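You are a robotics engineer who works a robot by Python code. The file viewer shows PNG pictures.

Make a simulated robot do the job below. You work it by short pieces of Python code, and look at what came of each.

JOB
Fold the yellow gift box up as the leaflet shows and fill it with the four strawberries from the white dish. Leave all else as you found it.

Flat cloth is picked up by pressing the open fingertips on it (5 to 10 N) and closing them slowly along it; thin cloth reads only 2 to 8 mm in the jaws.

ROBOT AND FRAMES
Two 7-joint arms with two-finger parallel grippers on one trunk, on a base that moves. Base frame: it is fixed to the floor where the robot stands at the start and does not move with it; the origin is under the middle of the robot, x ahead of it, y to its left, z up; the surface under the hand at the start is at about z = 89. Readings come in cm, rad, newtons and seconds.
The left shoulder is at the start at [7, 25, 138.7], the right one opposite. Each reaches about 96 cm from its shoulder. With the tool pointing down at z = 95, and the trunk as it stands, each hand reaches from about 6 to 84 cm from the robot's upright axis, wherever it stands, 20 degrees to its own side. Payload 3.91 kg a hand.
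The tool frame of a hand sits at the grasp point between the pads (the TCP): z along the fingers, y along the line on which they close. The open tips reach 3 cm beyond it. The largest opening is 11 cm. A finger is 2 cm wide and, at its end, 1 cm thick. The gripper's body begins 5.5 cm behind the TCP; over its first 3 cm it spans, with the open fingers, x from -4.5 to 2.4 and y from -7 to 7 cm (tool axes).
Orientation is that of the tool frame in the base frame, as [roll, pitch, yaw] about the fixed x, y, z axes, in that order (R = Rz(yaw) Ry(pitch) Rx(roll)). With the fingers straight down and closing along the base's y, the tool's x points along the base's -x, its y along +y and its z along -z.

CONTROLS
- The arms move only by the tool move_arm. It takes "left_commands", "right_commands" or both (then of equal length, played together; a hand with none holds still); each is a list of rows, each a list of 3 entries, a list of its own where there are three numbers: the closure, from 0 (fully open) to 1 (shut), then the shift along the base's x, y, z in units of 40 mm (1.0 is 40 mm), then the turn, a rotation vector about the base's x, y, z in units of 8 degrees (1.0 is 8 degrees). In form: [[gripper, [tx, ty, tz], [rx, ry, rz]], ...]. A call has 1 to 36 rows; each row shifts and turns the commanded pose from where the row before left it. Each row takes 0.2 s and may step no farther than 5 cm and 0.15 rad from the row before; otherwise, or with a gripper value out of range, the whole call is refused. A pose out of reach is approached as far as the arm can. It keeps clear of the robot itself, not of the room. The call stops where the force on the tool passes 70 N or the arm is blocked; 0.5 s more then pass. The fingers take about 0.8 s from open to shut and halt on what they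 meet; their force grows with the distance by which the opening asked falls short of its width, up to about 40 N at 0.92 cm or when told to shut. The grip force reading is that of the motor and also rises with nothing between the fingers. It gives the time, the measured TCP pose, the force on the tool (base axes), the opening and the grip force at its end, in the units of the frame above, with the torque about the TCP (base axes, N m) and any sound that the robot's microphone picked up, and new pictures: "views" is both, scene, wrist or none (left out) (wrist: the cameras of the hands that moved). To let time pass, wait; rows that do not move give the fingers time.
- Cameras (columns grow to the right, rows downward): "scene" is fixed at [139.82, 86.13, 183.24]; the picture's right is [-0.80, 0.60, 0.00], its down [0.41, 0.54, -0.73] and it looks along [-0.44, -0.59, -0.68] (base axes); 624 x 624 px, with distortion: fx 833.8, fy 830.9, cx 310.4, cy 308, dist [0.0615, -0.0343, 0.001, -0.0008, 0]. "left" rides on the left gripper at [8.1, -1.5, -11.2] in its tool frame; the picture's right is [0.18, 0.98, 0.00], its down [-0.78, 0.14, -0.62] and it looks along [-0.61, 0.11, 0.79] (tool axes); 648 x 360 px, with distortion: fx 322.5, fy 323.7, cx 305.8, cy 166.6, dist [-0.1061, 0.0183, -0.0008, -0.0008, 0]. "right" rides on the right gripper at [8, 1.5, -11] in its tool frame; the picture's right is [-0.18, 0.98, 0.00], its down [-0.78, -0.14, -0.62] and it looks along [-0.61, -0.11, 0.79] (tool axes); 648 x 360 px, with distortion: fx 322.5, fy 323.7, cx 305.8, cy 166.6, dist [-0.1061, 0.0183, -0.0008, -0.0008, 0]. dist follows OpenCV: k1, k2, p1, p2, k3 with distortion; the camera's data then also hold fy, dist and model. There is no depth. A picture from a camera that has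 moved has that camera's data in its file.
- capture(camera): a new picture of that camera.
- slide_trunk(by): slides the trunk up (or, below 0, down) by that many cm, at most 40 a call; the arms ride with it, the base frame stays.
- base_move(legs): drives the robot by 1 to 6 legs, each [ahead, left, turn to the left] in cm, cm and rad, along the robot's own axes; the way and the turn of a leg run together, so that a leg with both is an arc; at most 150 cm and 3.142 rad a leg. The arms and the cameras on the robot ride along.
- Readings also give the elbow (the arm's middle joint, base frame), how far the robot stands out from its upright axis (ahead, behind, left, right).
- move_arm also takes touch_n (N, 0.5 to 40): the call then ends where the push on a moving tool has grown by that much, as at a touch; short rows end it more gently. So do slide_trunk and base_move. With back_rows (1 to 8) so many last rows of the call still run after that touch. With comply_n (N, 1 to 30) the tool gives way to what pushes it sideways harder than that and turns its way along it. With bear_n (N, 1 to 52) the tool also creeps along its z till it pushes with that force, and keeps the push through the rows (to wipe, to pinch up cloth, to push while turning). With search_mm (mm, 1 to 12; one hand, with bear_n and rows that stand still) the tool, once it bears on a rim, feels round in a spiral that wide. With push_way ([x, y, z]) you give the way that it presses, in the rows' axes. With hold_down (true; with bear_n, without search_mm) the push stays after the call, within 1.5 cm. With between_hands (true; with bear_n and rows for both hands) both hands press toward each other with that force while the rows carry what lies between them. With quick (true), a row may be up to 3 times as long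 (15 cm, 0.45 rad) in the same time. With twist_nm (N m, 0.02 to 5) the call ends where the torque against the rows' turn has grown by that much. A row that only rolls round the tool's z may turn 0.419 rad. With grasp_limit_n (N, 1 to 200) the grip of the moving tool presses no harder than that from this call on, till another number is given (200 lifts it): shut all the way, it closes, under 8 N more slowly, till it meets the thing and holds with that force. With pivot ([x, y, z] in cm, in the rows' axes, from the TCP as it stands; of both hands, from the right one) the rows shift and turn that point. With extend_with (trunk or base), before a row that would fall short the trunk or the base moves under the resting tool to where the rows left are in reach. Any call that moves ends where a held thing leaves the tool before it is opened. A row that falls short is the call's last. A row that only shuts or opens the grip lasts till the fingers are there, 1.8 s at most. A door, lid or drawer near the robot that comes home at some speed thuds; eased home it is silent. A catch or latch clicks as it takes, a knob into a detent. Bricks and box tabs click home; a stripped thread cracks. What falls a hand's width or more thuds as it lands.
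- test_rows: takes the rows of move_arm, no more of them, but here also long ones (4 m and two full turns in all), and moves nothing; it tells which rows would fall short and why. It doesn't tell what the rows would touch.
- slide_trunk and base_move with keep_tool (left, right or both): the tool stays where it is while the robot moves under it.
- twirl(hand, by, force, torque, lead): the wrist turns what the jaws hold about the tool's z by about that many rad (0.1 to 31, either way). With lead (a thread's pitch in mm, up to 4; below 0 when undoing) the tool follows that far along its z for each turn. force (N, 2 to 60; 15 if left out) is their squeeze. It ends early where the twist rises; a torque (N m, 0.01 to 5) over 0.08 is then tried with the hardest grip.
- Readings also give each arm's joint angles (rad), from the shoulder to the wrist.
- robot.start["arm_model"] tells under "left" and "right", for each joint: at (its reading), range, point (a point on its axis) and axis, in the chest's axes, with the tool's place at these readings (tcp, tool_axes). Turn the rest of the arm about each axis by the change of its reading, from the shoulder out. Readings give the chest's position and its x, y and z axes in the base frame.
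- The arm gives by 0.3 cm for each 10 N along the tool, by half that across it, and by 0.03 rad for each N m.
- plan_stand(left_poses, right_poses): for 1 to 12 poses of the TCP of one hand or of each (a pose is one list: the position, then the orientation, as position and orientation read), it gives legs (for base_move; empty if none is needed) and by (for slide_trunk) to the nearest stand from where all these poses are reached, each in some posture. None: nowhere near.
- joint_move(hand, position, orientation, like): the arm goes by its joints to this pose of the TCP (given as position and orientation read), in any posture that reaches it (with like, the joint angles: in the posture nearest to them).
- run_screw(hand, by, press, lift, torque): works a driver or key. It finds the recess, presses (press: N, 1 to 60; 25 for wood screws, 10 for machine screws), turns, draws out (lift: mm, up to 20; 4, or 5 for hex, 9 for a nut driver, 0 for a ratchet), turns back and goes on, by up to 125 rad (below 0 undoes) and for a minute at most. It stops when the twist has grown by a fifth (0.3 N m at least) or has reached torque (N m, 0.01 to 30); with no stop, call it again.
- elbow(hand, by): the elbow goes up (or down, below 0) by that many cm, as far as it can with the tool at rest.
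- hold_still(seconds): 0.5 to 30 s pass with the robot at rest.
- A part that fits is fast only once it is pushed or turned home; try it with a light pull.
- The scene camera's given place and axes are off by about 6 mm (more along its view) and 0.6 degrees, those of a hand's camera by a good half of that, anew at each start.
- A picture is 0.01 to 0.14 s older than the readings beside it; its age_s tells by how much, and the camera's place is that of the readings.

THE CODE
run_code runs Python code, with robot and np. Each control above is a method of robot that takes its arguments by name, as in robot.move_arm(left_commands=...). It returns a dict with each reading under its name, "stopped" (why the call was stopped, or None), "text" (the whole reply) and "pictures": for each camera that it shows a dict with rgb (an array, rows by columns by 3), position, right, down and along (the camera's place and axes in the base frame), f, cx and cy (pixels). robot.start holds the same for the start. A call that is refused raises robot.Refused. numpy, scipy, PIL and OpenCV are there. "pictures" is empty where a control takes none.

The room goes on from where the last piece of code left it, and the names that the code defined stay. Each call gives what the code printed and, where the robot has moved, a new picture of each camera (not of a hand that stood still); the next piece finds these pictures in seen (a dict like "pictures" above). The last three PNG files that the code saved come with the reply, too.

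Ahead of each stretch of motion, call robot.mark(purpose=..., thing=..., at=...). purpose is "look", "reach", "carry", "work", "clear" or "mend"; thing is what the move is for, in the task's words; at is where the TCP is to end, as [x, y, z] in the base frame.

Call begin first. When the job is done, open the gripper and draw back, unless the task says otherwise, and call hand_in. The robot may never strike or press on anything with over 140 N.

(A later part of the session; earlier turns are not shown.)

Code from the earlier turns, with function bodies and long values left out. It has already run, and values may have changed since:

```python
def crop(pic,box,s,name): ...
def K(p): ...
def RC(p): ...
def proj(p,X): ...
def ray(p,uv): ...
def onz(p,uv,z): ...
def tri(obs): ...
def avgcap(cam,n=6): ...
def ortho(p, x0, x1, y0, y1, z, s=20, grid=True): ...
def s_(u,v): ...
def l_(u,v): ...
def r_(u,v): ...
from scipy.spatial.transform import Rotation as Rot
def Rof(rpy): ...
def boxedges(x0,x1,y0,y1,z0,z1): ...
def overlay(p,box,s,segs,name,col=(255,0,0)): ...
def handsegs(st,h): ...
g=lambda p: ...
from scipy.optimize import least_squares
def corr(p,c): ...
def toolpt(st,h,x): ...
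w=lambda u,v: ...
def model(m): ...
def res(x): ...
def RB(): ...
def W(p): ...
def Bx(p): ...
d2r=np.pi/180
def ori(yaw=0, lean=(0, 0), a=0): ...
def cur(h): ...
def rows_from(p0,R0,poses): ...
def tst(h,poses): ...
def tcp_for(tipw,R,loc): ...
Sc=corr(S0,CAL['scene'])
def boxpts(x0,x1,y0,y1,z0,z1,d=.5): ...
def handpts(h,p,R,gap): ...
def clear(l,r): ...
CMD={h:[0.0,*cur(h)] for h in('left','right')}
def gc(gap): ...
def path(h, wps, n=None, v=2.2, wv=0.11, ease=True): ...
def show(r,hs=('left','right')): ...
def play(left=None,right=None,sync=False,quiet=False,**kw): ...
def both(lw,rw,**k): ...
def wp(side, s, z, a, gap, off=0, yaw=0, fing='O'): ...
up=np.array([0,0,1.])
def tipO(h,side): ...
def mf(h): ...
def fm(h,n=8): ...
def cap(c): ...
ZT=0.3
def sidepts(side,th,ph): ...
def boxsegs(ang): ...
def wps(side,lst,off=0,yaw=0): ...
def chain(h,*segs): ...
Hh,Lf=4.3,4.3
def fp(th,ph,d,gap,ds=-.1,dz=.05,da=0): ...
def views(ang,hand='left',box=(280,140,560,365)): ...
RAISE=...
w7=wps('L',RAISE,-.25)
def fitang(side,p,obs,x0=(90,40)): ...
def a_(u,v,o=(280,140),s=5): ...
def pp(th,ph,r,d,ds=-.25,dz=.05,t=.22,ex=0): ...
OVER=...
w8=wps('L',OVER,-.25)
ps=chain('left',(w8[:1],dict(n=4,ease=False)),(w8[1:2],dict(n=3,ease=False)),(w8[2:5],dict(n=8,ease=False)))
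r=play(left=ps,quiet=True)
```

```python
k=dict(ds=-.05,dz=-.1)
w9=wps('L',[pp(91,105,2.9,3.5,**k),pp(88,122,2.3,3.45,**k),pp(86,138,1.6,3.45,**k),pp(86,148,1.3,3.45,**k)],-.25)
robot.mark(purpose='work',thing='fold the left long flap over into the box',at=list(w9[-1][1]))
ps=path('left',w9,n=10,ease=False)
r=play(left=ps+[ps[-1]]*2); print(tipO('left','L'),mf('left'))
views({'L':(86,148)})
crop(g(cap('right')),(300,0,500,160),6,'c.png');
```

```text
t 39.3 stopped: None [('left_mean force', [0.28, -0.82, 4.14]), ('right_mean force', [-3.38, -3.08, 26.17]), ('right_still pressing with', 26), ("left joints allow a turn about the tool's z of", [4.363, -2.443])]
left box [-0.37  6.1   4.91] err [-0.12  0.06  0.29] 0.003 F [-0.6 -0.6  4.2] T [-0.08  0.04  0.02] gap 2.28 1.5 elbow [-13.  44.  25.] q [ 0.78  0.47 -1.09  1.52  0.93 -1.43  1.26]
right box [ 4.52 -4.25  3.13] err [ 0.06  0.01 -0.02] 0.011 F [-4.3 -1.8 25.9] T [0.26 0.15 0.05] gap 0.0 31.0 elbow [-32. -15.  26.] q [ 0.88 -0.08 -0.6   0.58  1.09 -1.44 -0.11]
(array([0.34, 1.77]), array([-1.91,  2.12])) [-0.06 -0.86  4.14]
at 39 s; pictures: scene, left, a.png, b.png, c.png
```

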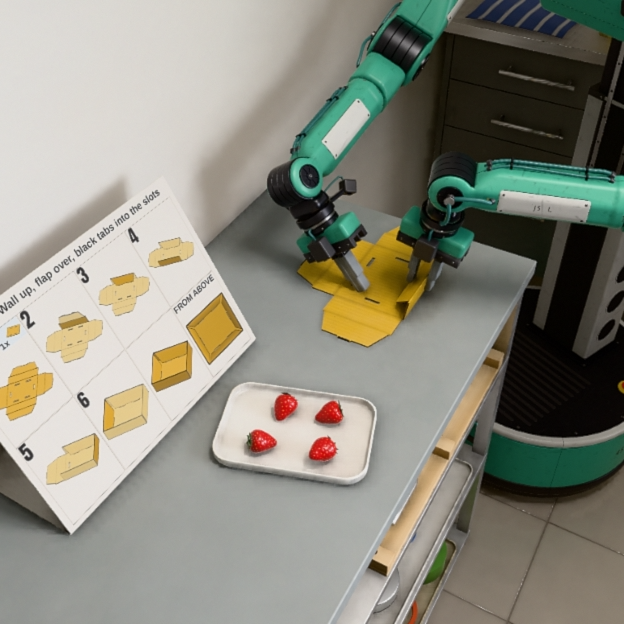

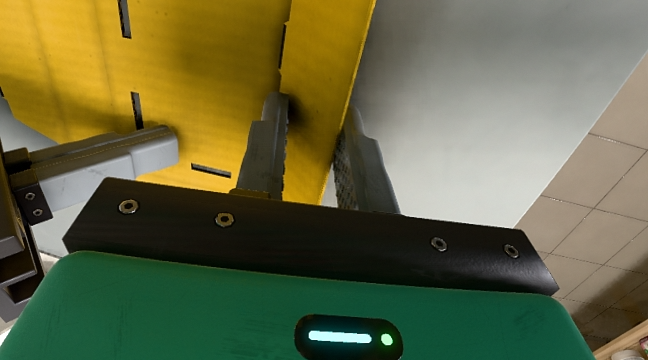

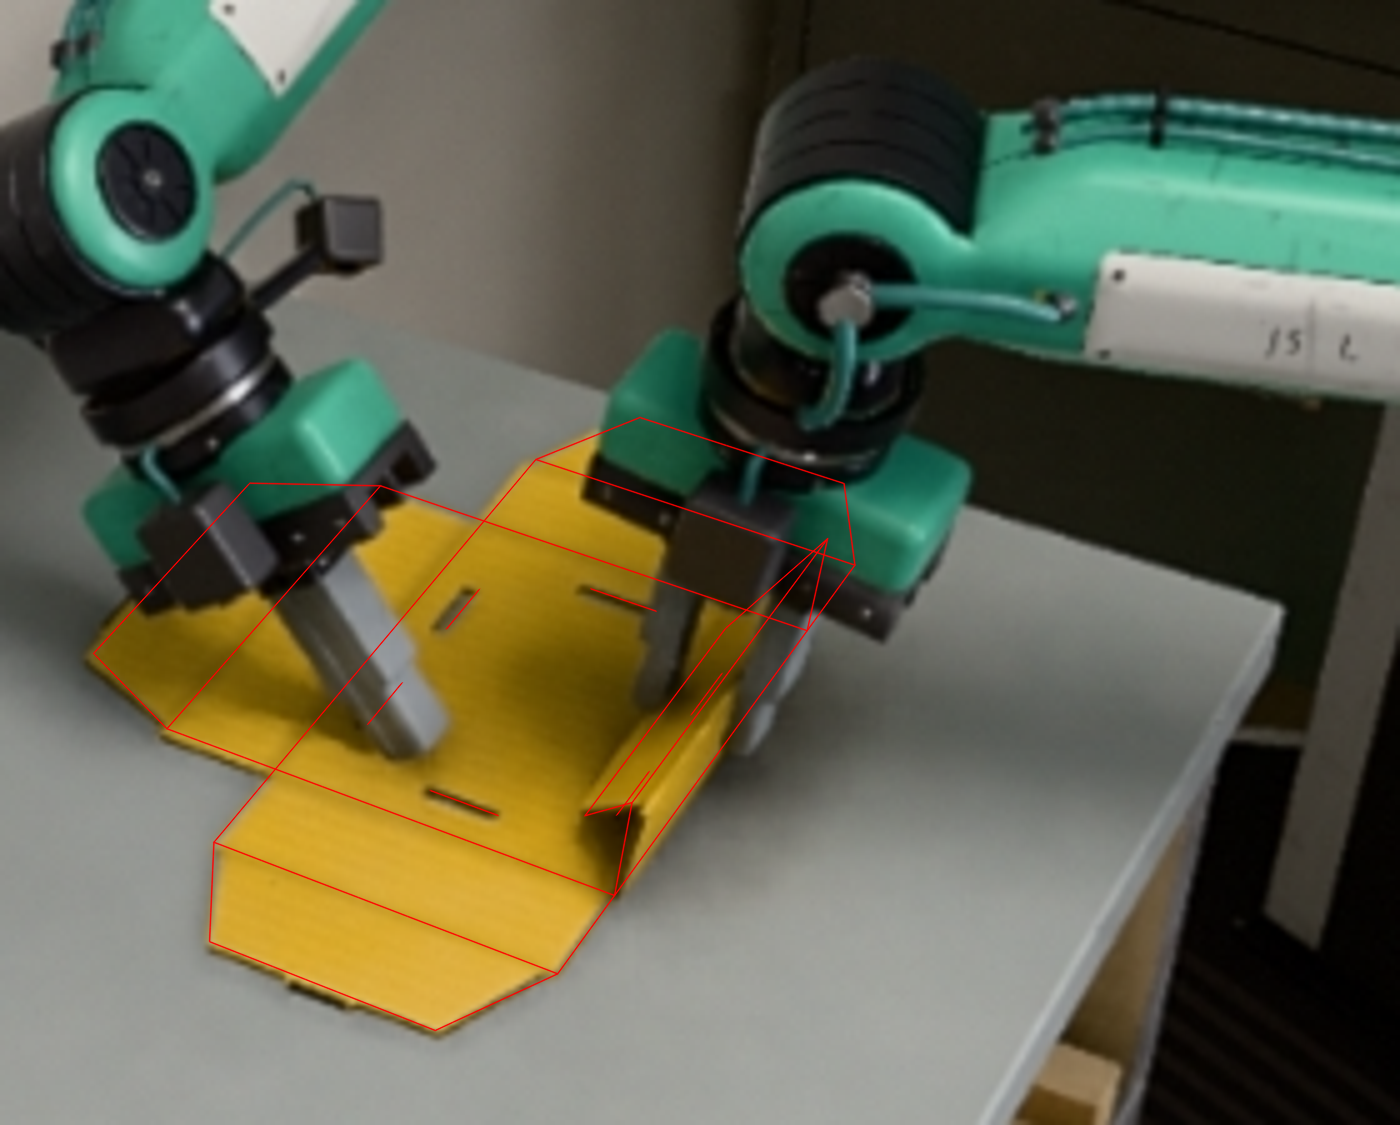

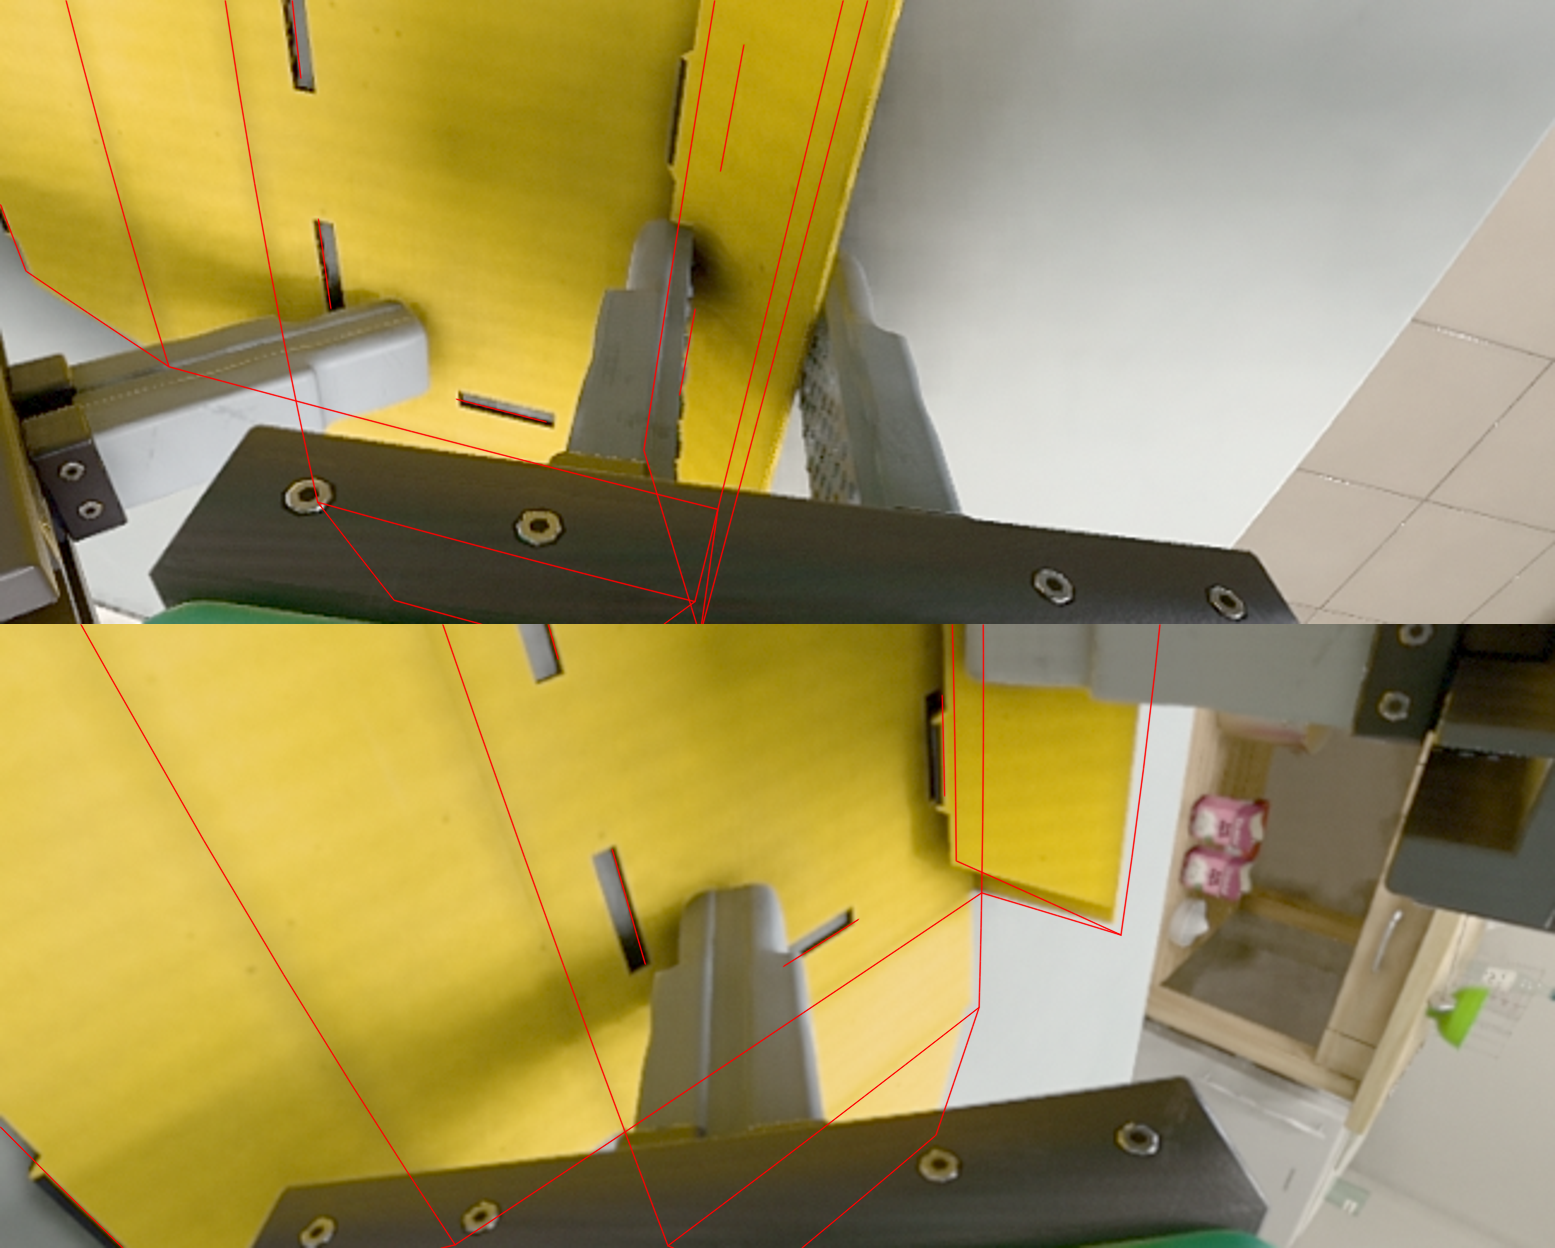

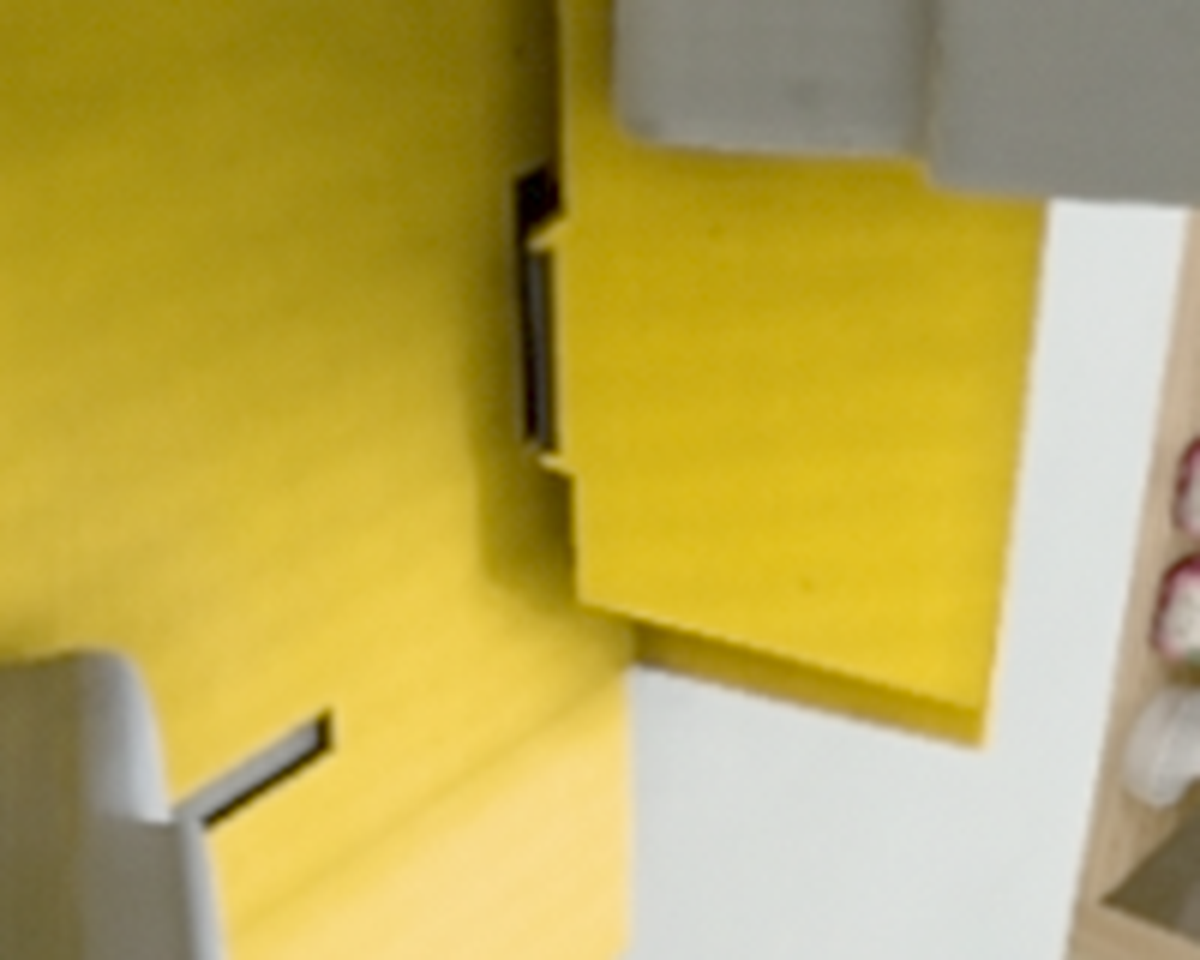

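```python
w10=wps('L',[(.27,1.35,4,1.55),(.1,1.2,-1,1.55)],-.25)
robot.mark(purpose='work',thing='press the black tabs of the left long flap into the slots',at=list(w10[-1][1]))
ps=chain('left',(w10[:1],dict(n=4,ease=False)),(w10[1:],dict(n=3,ease=False)))
r=play(left=ps+[ps[-1]]*2); print(tipO('left','L'),mf('left'))
views({'L':(90,159)})
crop(g(cap('right')),(300,0,500,160),6,'c.png');
```

```text
t 41.0 stopped: stopped in row 5 (left hand): the held thing left the tool; the commanded pose is now the measured one [('right_still pressing with', 26), ("left joints allow a turn about the tool's z of", [4.363, -2.269]), ('heard', 'click, click'), ('stopped in row 5 (left hand)', 'the held thing left the tool; the commanded pose is now the measured one')]
left box [-0.26  6.16  4.61] err [-0.01  0.47  0.42] 0.065 F [-0.3 -1.5  0.5] T [-0.12 -0.05  0.08] gap 1.53 4.1 elbow [-12.  42.  25.] q [ 0.83  0.43 -1.14  1.48  0.92 -1.51  1.3 ]
right box [ 4.5  -4.18  3.04] err [ 0.03  0.08 -0.11] 0.011 F [-4.3 -3.  26.2] T [0.24 0.13 0.05] gap 0.0 30.8 elbow [-32. -15.  26.] q [ 0.88 -0.08 -0.6   0.59  1.09 -1.44 -0.1 ]
(array([0.37, 1.58]), array([-1.16,  1.65])) [-0.06 -0.86  4.14]
at 41 s; pictures: scene, left, a.png, b.png, c.png
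```

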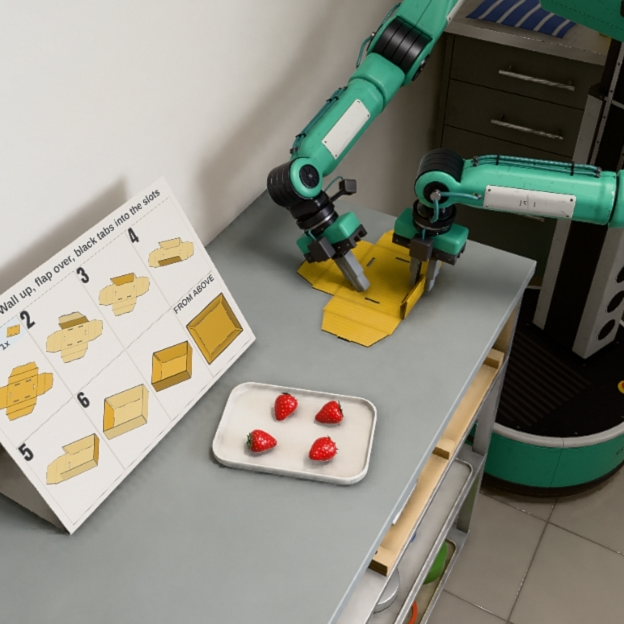

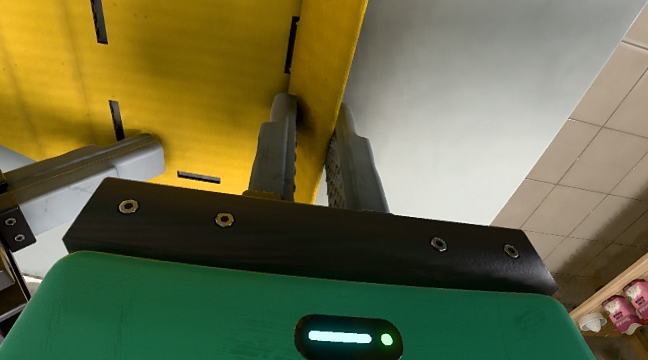

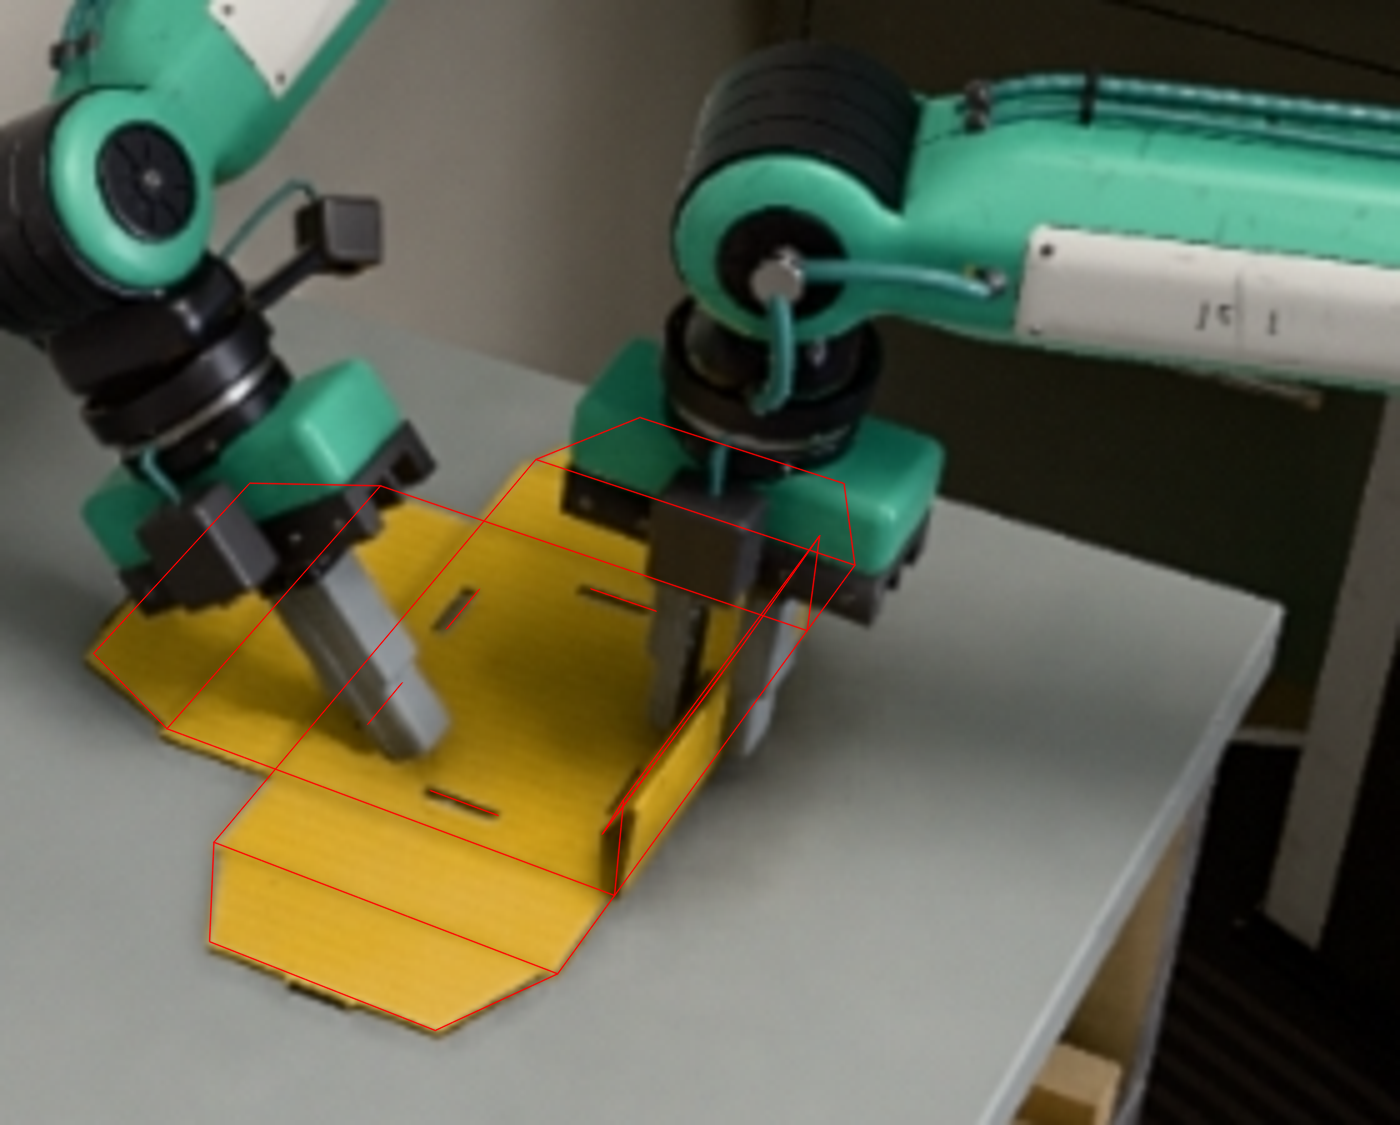

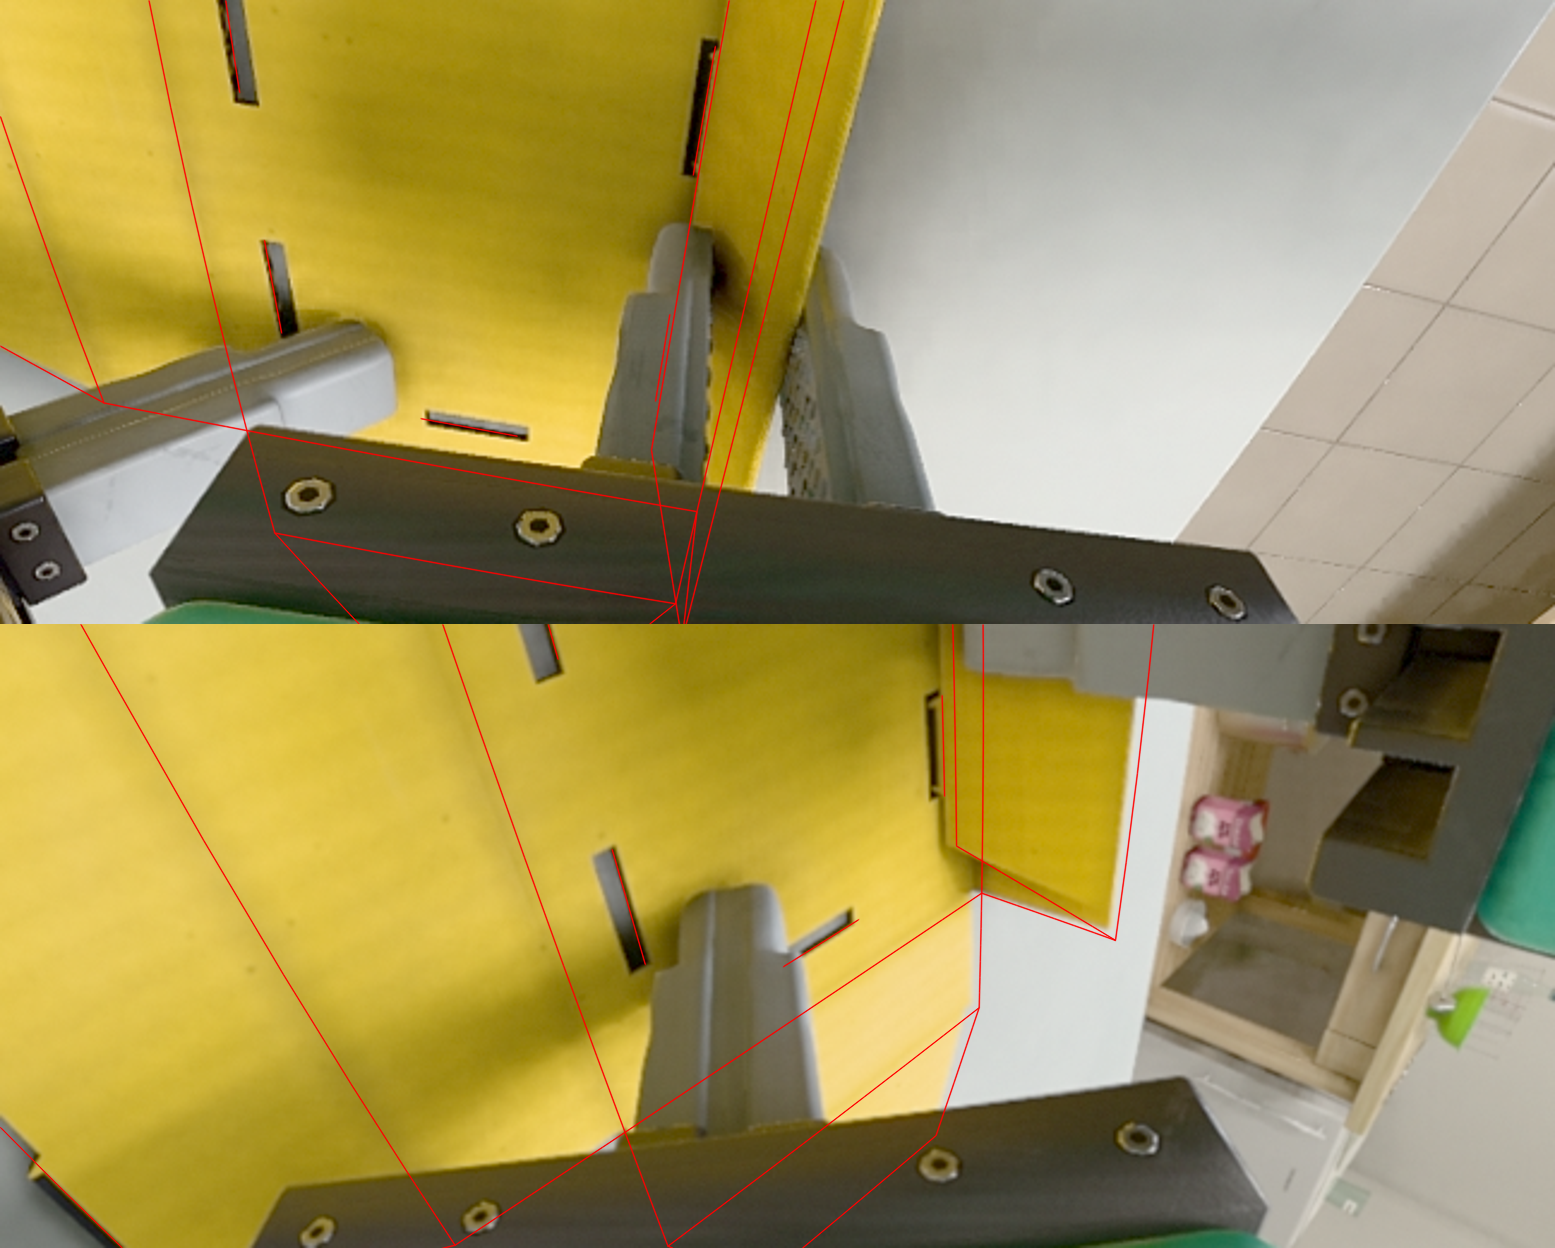

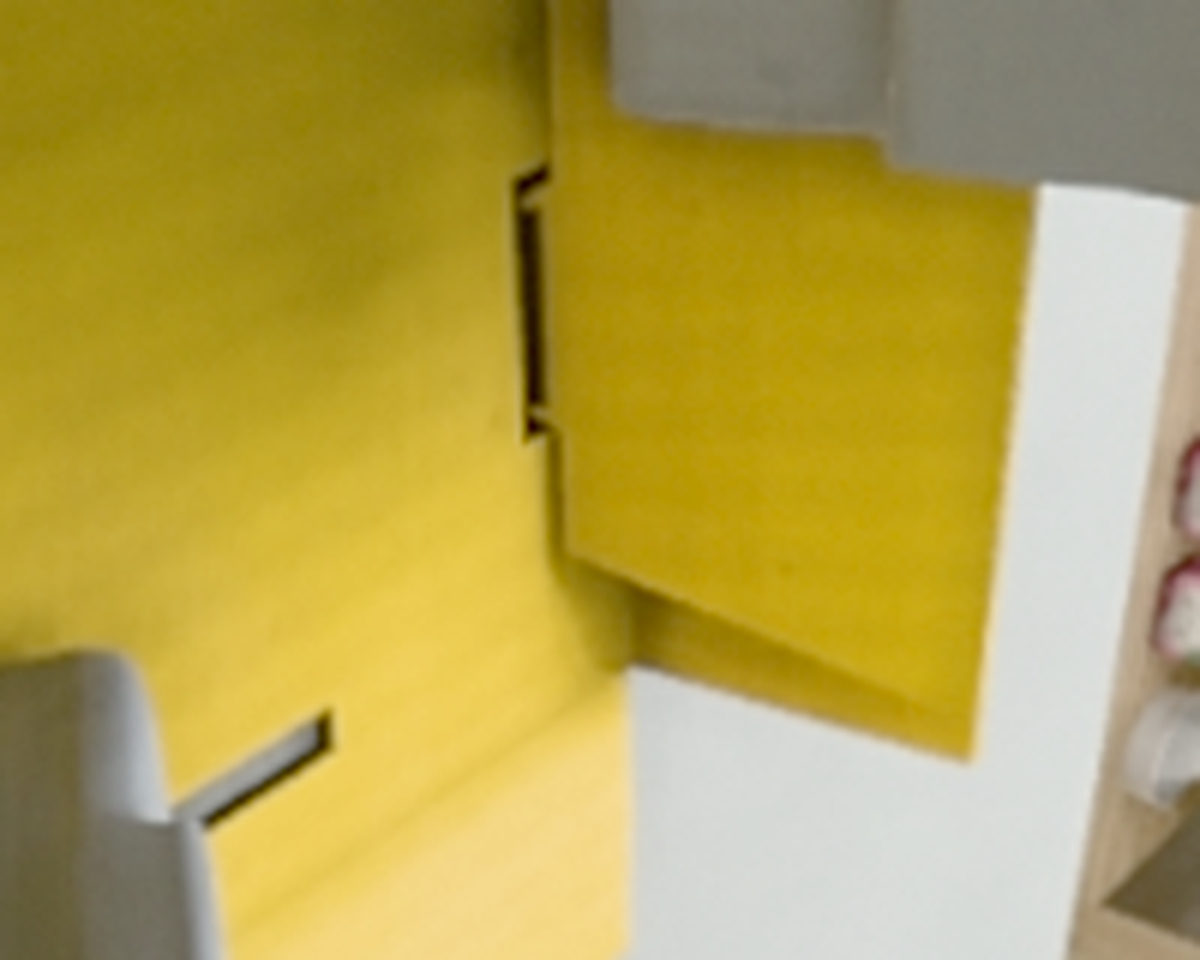

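```python
def sync(h): CMD[h][1],CMD[h][2]=cur(h)
sync('left'); sync('right')
BC=W((0,-.12,0))
for z in(85,90,95): print('cabinet',Bx(onz(Sc,(443,22),z)[0]))
for hu,hv,ha,off in[(5.3,1,38,0),(5.3,1,38,-1),(5.3,1,38,-3),(5.3,.6,42,0),(5.3,1.6,33,0)]:
    Rl=ori(0,(0,1),ha); pl=tcp_for(W((hu,hv,.25)),Rl,(0,1,3))
    hp=np.array([Bx(x) for x in handpts('left',pl,Rl,0)]); m=np.abs(hp[:,0])<8
    dw=np.hypot(hp[m,1]-6.35,hp[m,2]-4.6).min()
    print(hu,hv,ha,off,'wall top',round(dw,2),[round(clear((pl,Rl,0),(*wp('R',*q,off=off)[1:],q[3])),1) for q in[fp(42,75,1,.5),fp(36,78,1,.5),RAISE[2],RAISE[-1],OVER[0],OVER[4],(.3,1.4,0,1.5)]])
def about(pose,pt,rv):
    Q=Rot.from_rotvec(rv).as_matrix(); return (pose[0],pt+Q@(pose[1]-pt),Q@pose[2])
U=RB()[:,0]; Vv=RB()[:,1]
Lp=tuple(CMD['left']); Lt=about(Lp,W((0,6.65,.05)),-U*6*d2r)
rw=[(.9,CMD['right'][1]+up*3-Vv*1.5,CMD['right'][2]),wp('R',9.9,4.2,28,8,off=-.3)]
rp=path('right',rw,v=1.8); n=len(rp)
lp=[Lp]*3+path('left',[Lt],n=n-3)
robot.mark(purpose='reach',thing='edge of the right long flap',at=list(rp[-1][1]))
r=play(lp,rp); print(tipO('right','R'))
views({'L':(90,159)},box=(250,140,530,365))
```

```text
cabinet [-111.551  -37.525   -3.9  ]
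cabinet [-100.732  -33.395    1.1  ]
cabinet [-89.912 -29.265   6.1  ]
5.3 1 38 0 wall top 0.87 [np.float64(0.7), np.float64(1.2), np.float64(3.3), np.float64(3.0), np.float64(3.9), np.float64(3.9), np.float64(1.5)]
5.3 1 38 -1 wall top 0.87 [np.float64(1.6), np.float64(1.9), np.float64(3.6), np.float64(3.8), np.float64(4.4), np.float64(4.4), np.float64(2.1)]
5.3 1 38 -3 wall top 0.87 [np.float64(3.5), np.float64(3.7), np.float64(4.8), np.float64(5.4), np.float64(5.9), np.float64(5.4), np.float64(3.8)]
5.3 0.6 42 0 wall top 0.67 [np.float64(0.9), np.float64(1.5), np.float64(3.7), np.float64(3.3), np.float64(4.1), np.float64(3.9), np.float64(1.8)]
5.3 1.6 33 0 wall top 0.94 [np.float64(0.5), np.float64(1.0), np.float64(3.0), np.float64(2.8), np.float64(3.6), np.float64(3.6), np.float64(1.2)]
t 43.9 stopped: None [("left joints allow a turn about the tool's z of", [4.363, -2.443]), ("right joints allow a turn about the tool's z of", [3.316, -3.142])]
left box [-0.1   6.76  4.44] err [ 0.16 -0.01 -0.18] 0.007 F [-0.4  0.3  1.7] T [-0.02  0.01  0.04] gap 1.43 0.8 elbow [-13.  45.  25.] q [ 0.79  0.48 -1.11  1.52  0.93 -1.43  1.28]
right box [ -0.53 -14.2    7.51] err [-0.23  0.   -1.22] 0.012 F [-0.6  0.2 -0.1] T [-0.03  0.01  0.03] gap 8.04 0.0 elbow [-38. -23.  23.] q [ 0.79  0.16 -0.62  1.05  1.01 -1.64  0.08]
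(array([9.95, 2.99]), array([2.82, 6.71]))
at 44 s; pictures: scene, right, left, a.png, b.png
```

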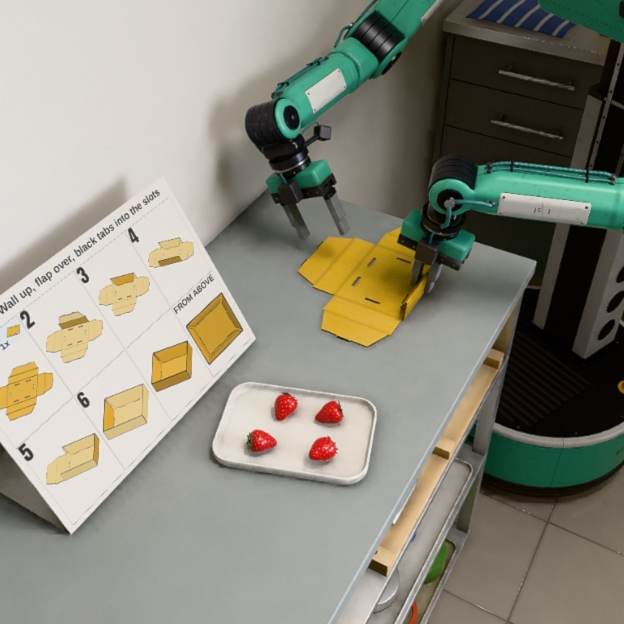

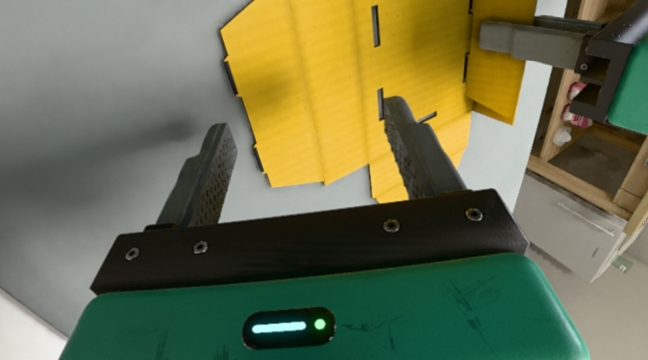

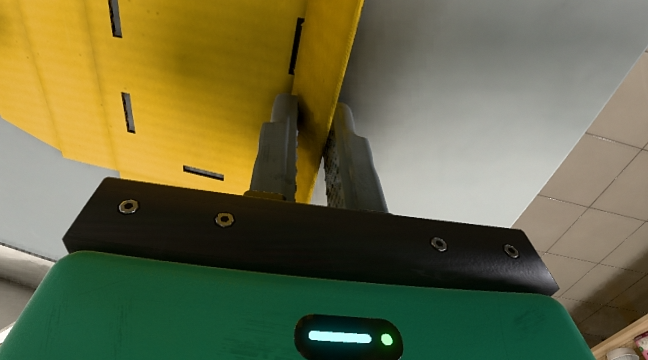

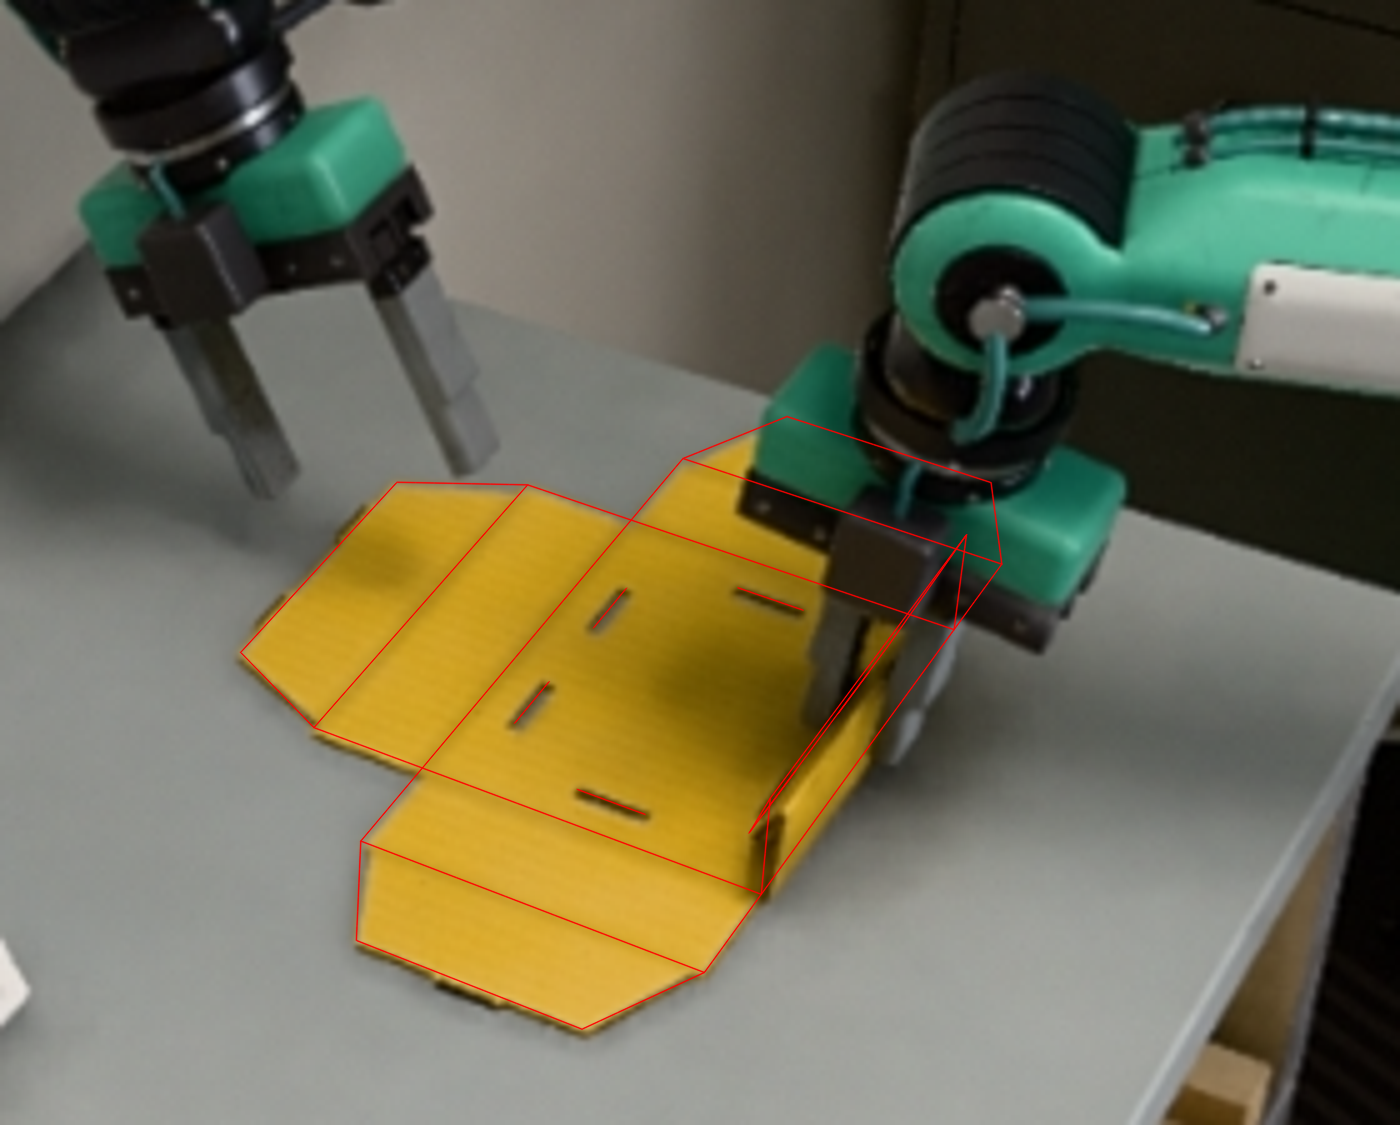

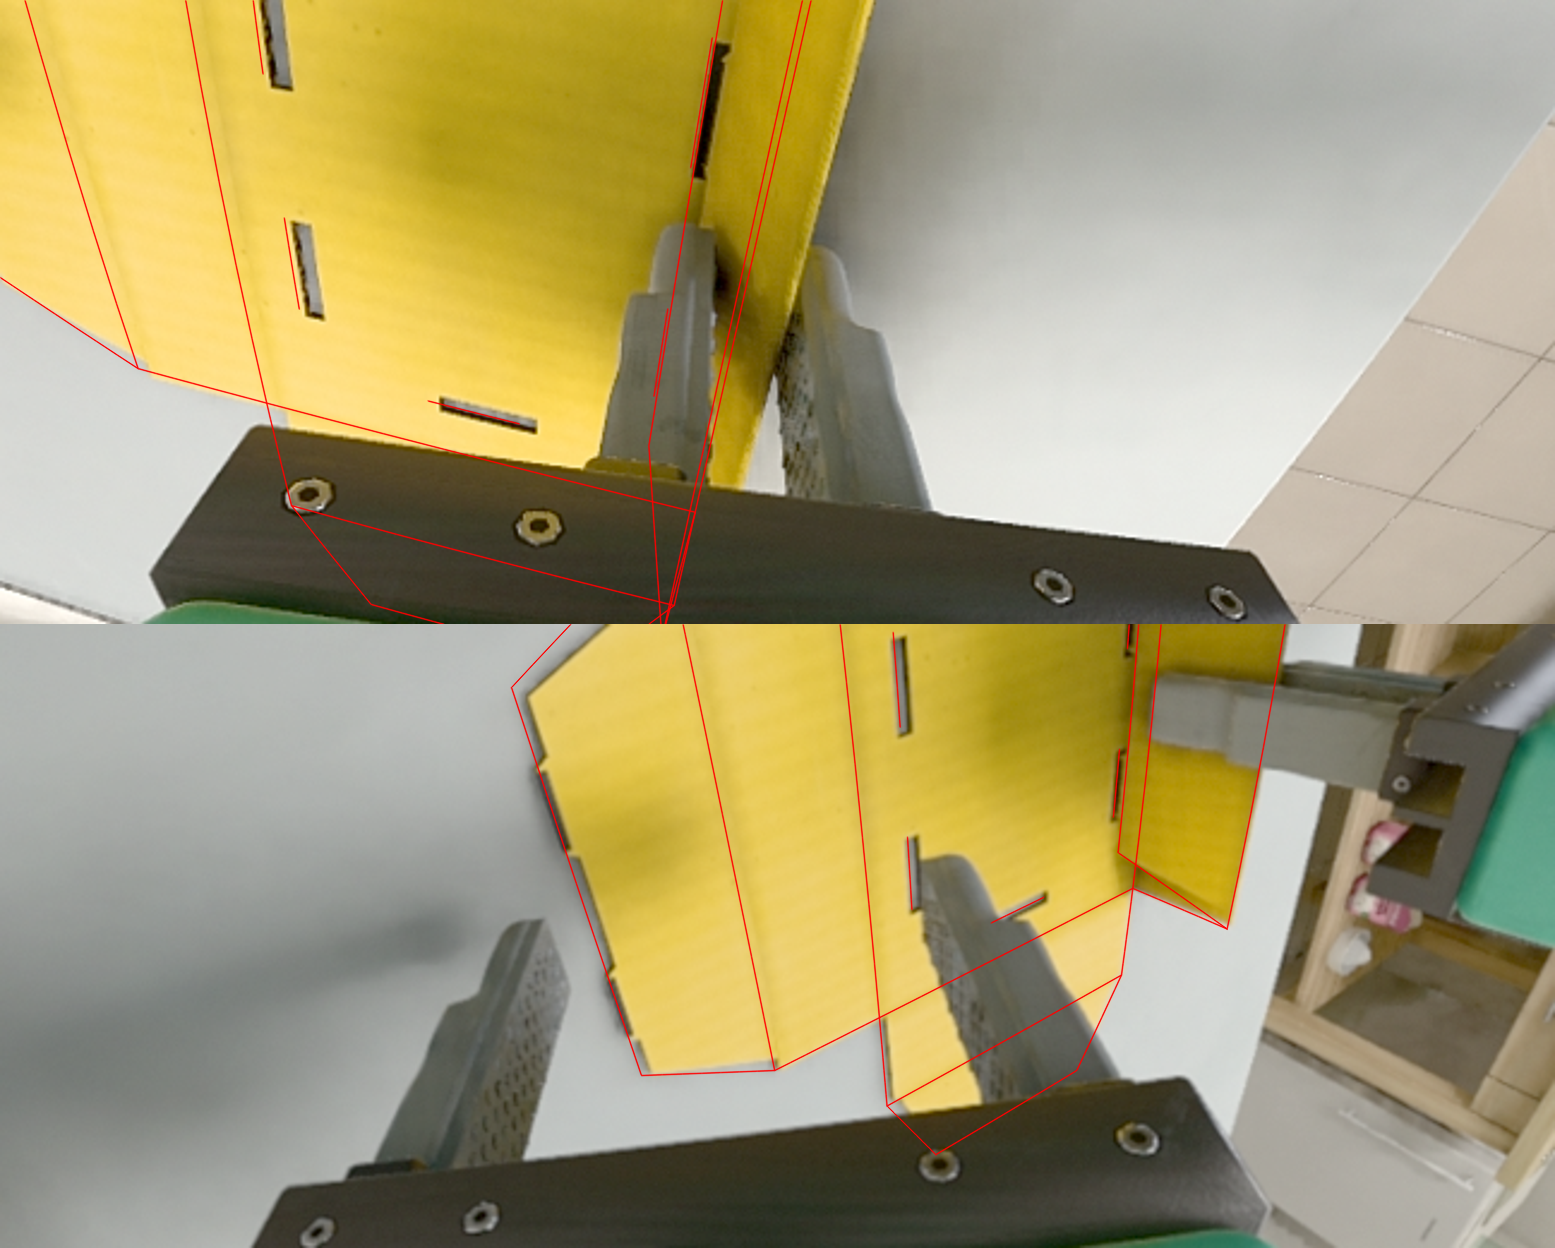

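```python
sync('right')
Lp=(gc(1.15),CMD['left'][1],CMD['left'][2]); Lt=about(Lp,W((0,6.75,.05)),-U*7.5*d2r); Lt=(Lt[0],Lt[1]+.2*up,Lt[2])
robot.mark(purpose='work',thing='tip the yellow gift box to free the right flap',at=list(Lt[1]))
CMD['left'][0]=Lp[0]
lp=[Lp]*3+path('left',[Lt],n=5)
r=play(lp,grasp_limit_n=7); print(tipO('left','L'))
views({'L':(90,159)},box=(250,140,530,365))
```

```text
t 46.6 stopped: None [("left joints allow a turn about the tool's z of", [4.363, -2.443])]
left box [-0.16  7.53  4.67] err [ 0.11  0.17 -0.11] 0.009 F [ 0.3 -0.4 -0.9] T [ 0.05 -0.02  0.01] gap 1.38 6.3 elbow [-14.  47.  24.] q [ 0.73  0.54 -1.05  1.58  0.97 -1.31  1.24]
right box [ -0.5  -14.18   7.51] err [0.03 0.02 0.  ] 0.004 F [-0.3  0.1  0.1] T [-0.01  0.03  0.03] gap 8.04 0.1 elbow [-38. -23.  23.] q [ 0.79  0.16 -0.62  1.05  1.01 -1.64  0.08]
(array([0.95, 1.6 ]), array([-0.38,  1.98]))
at 47 s; pictures: scene, left, a.png, b.png
```

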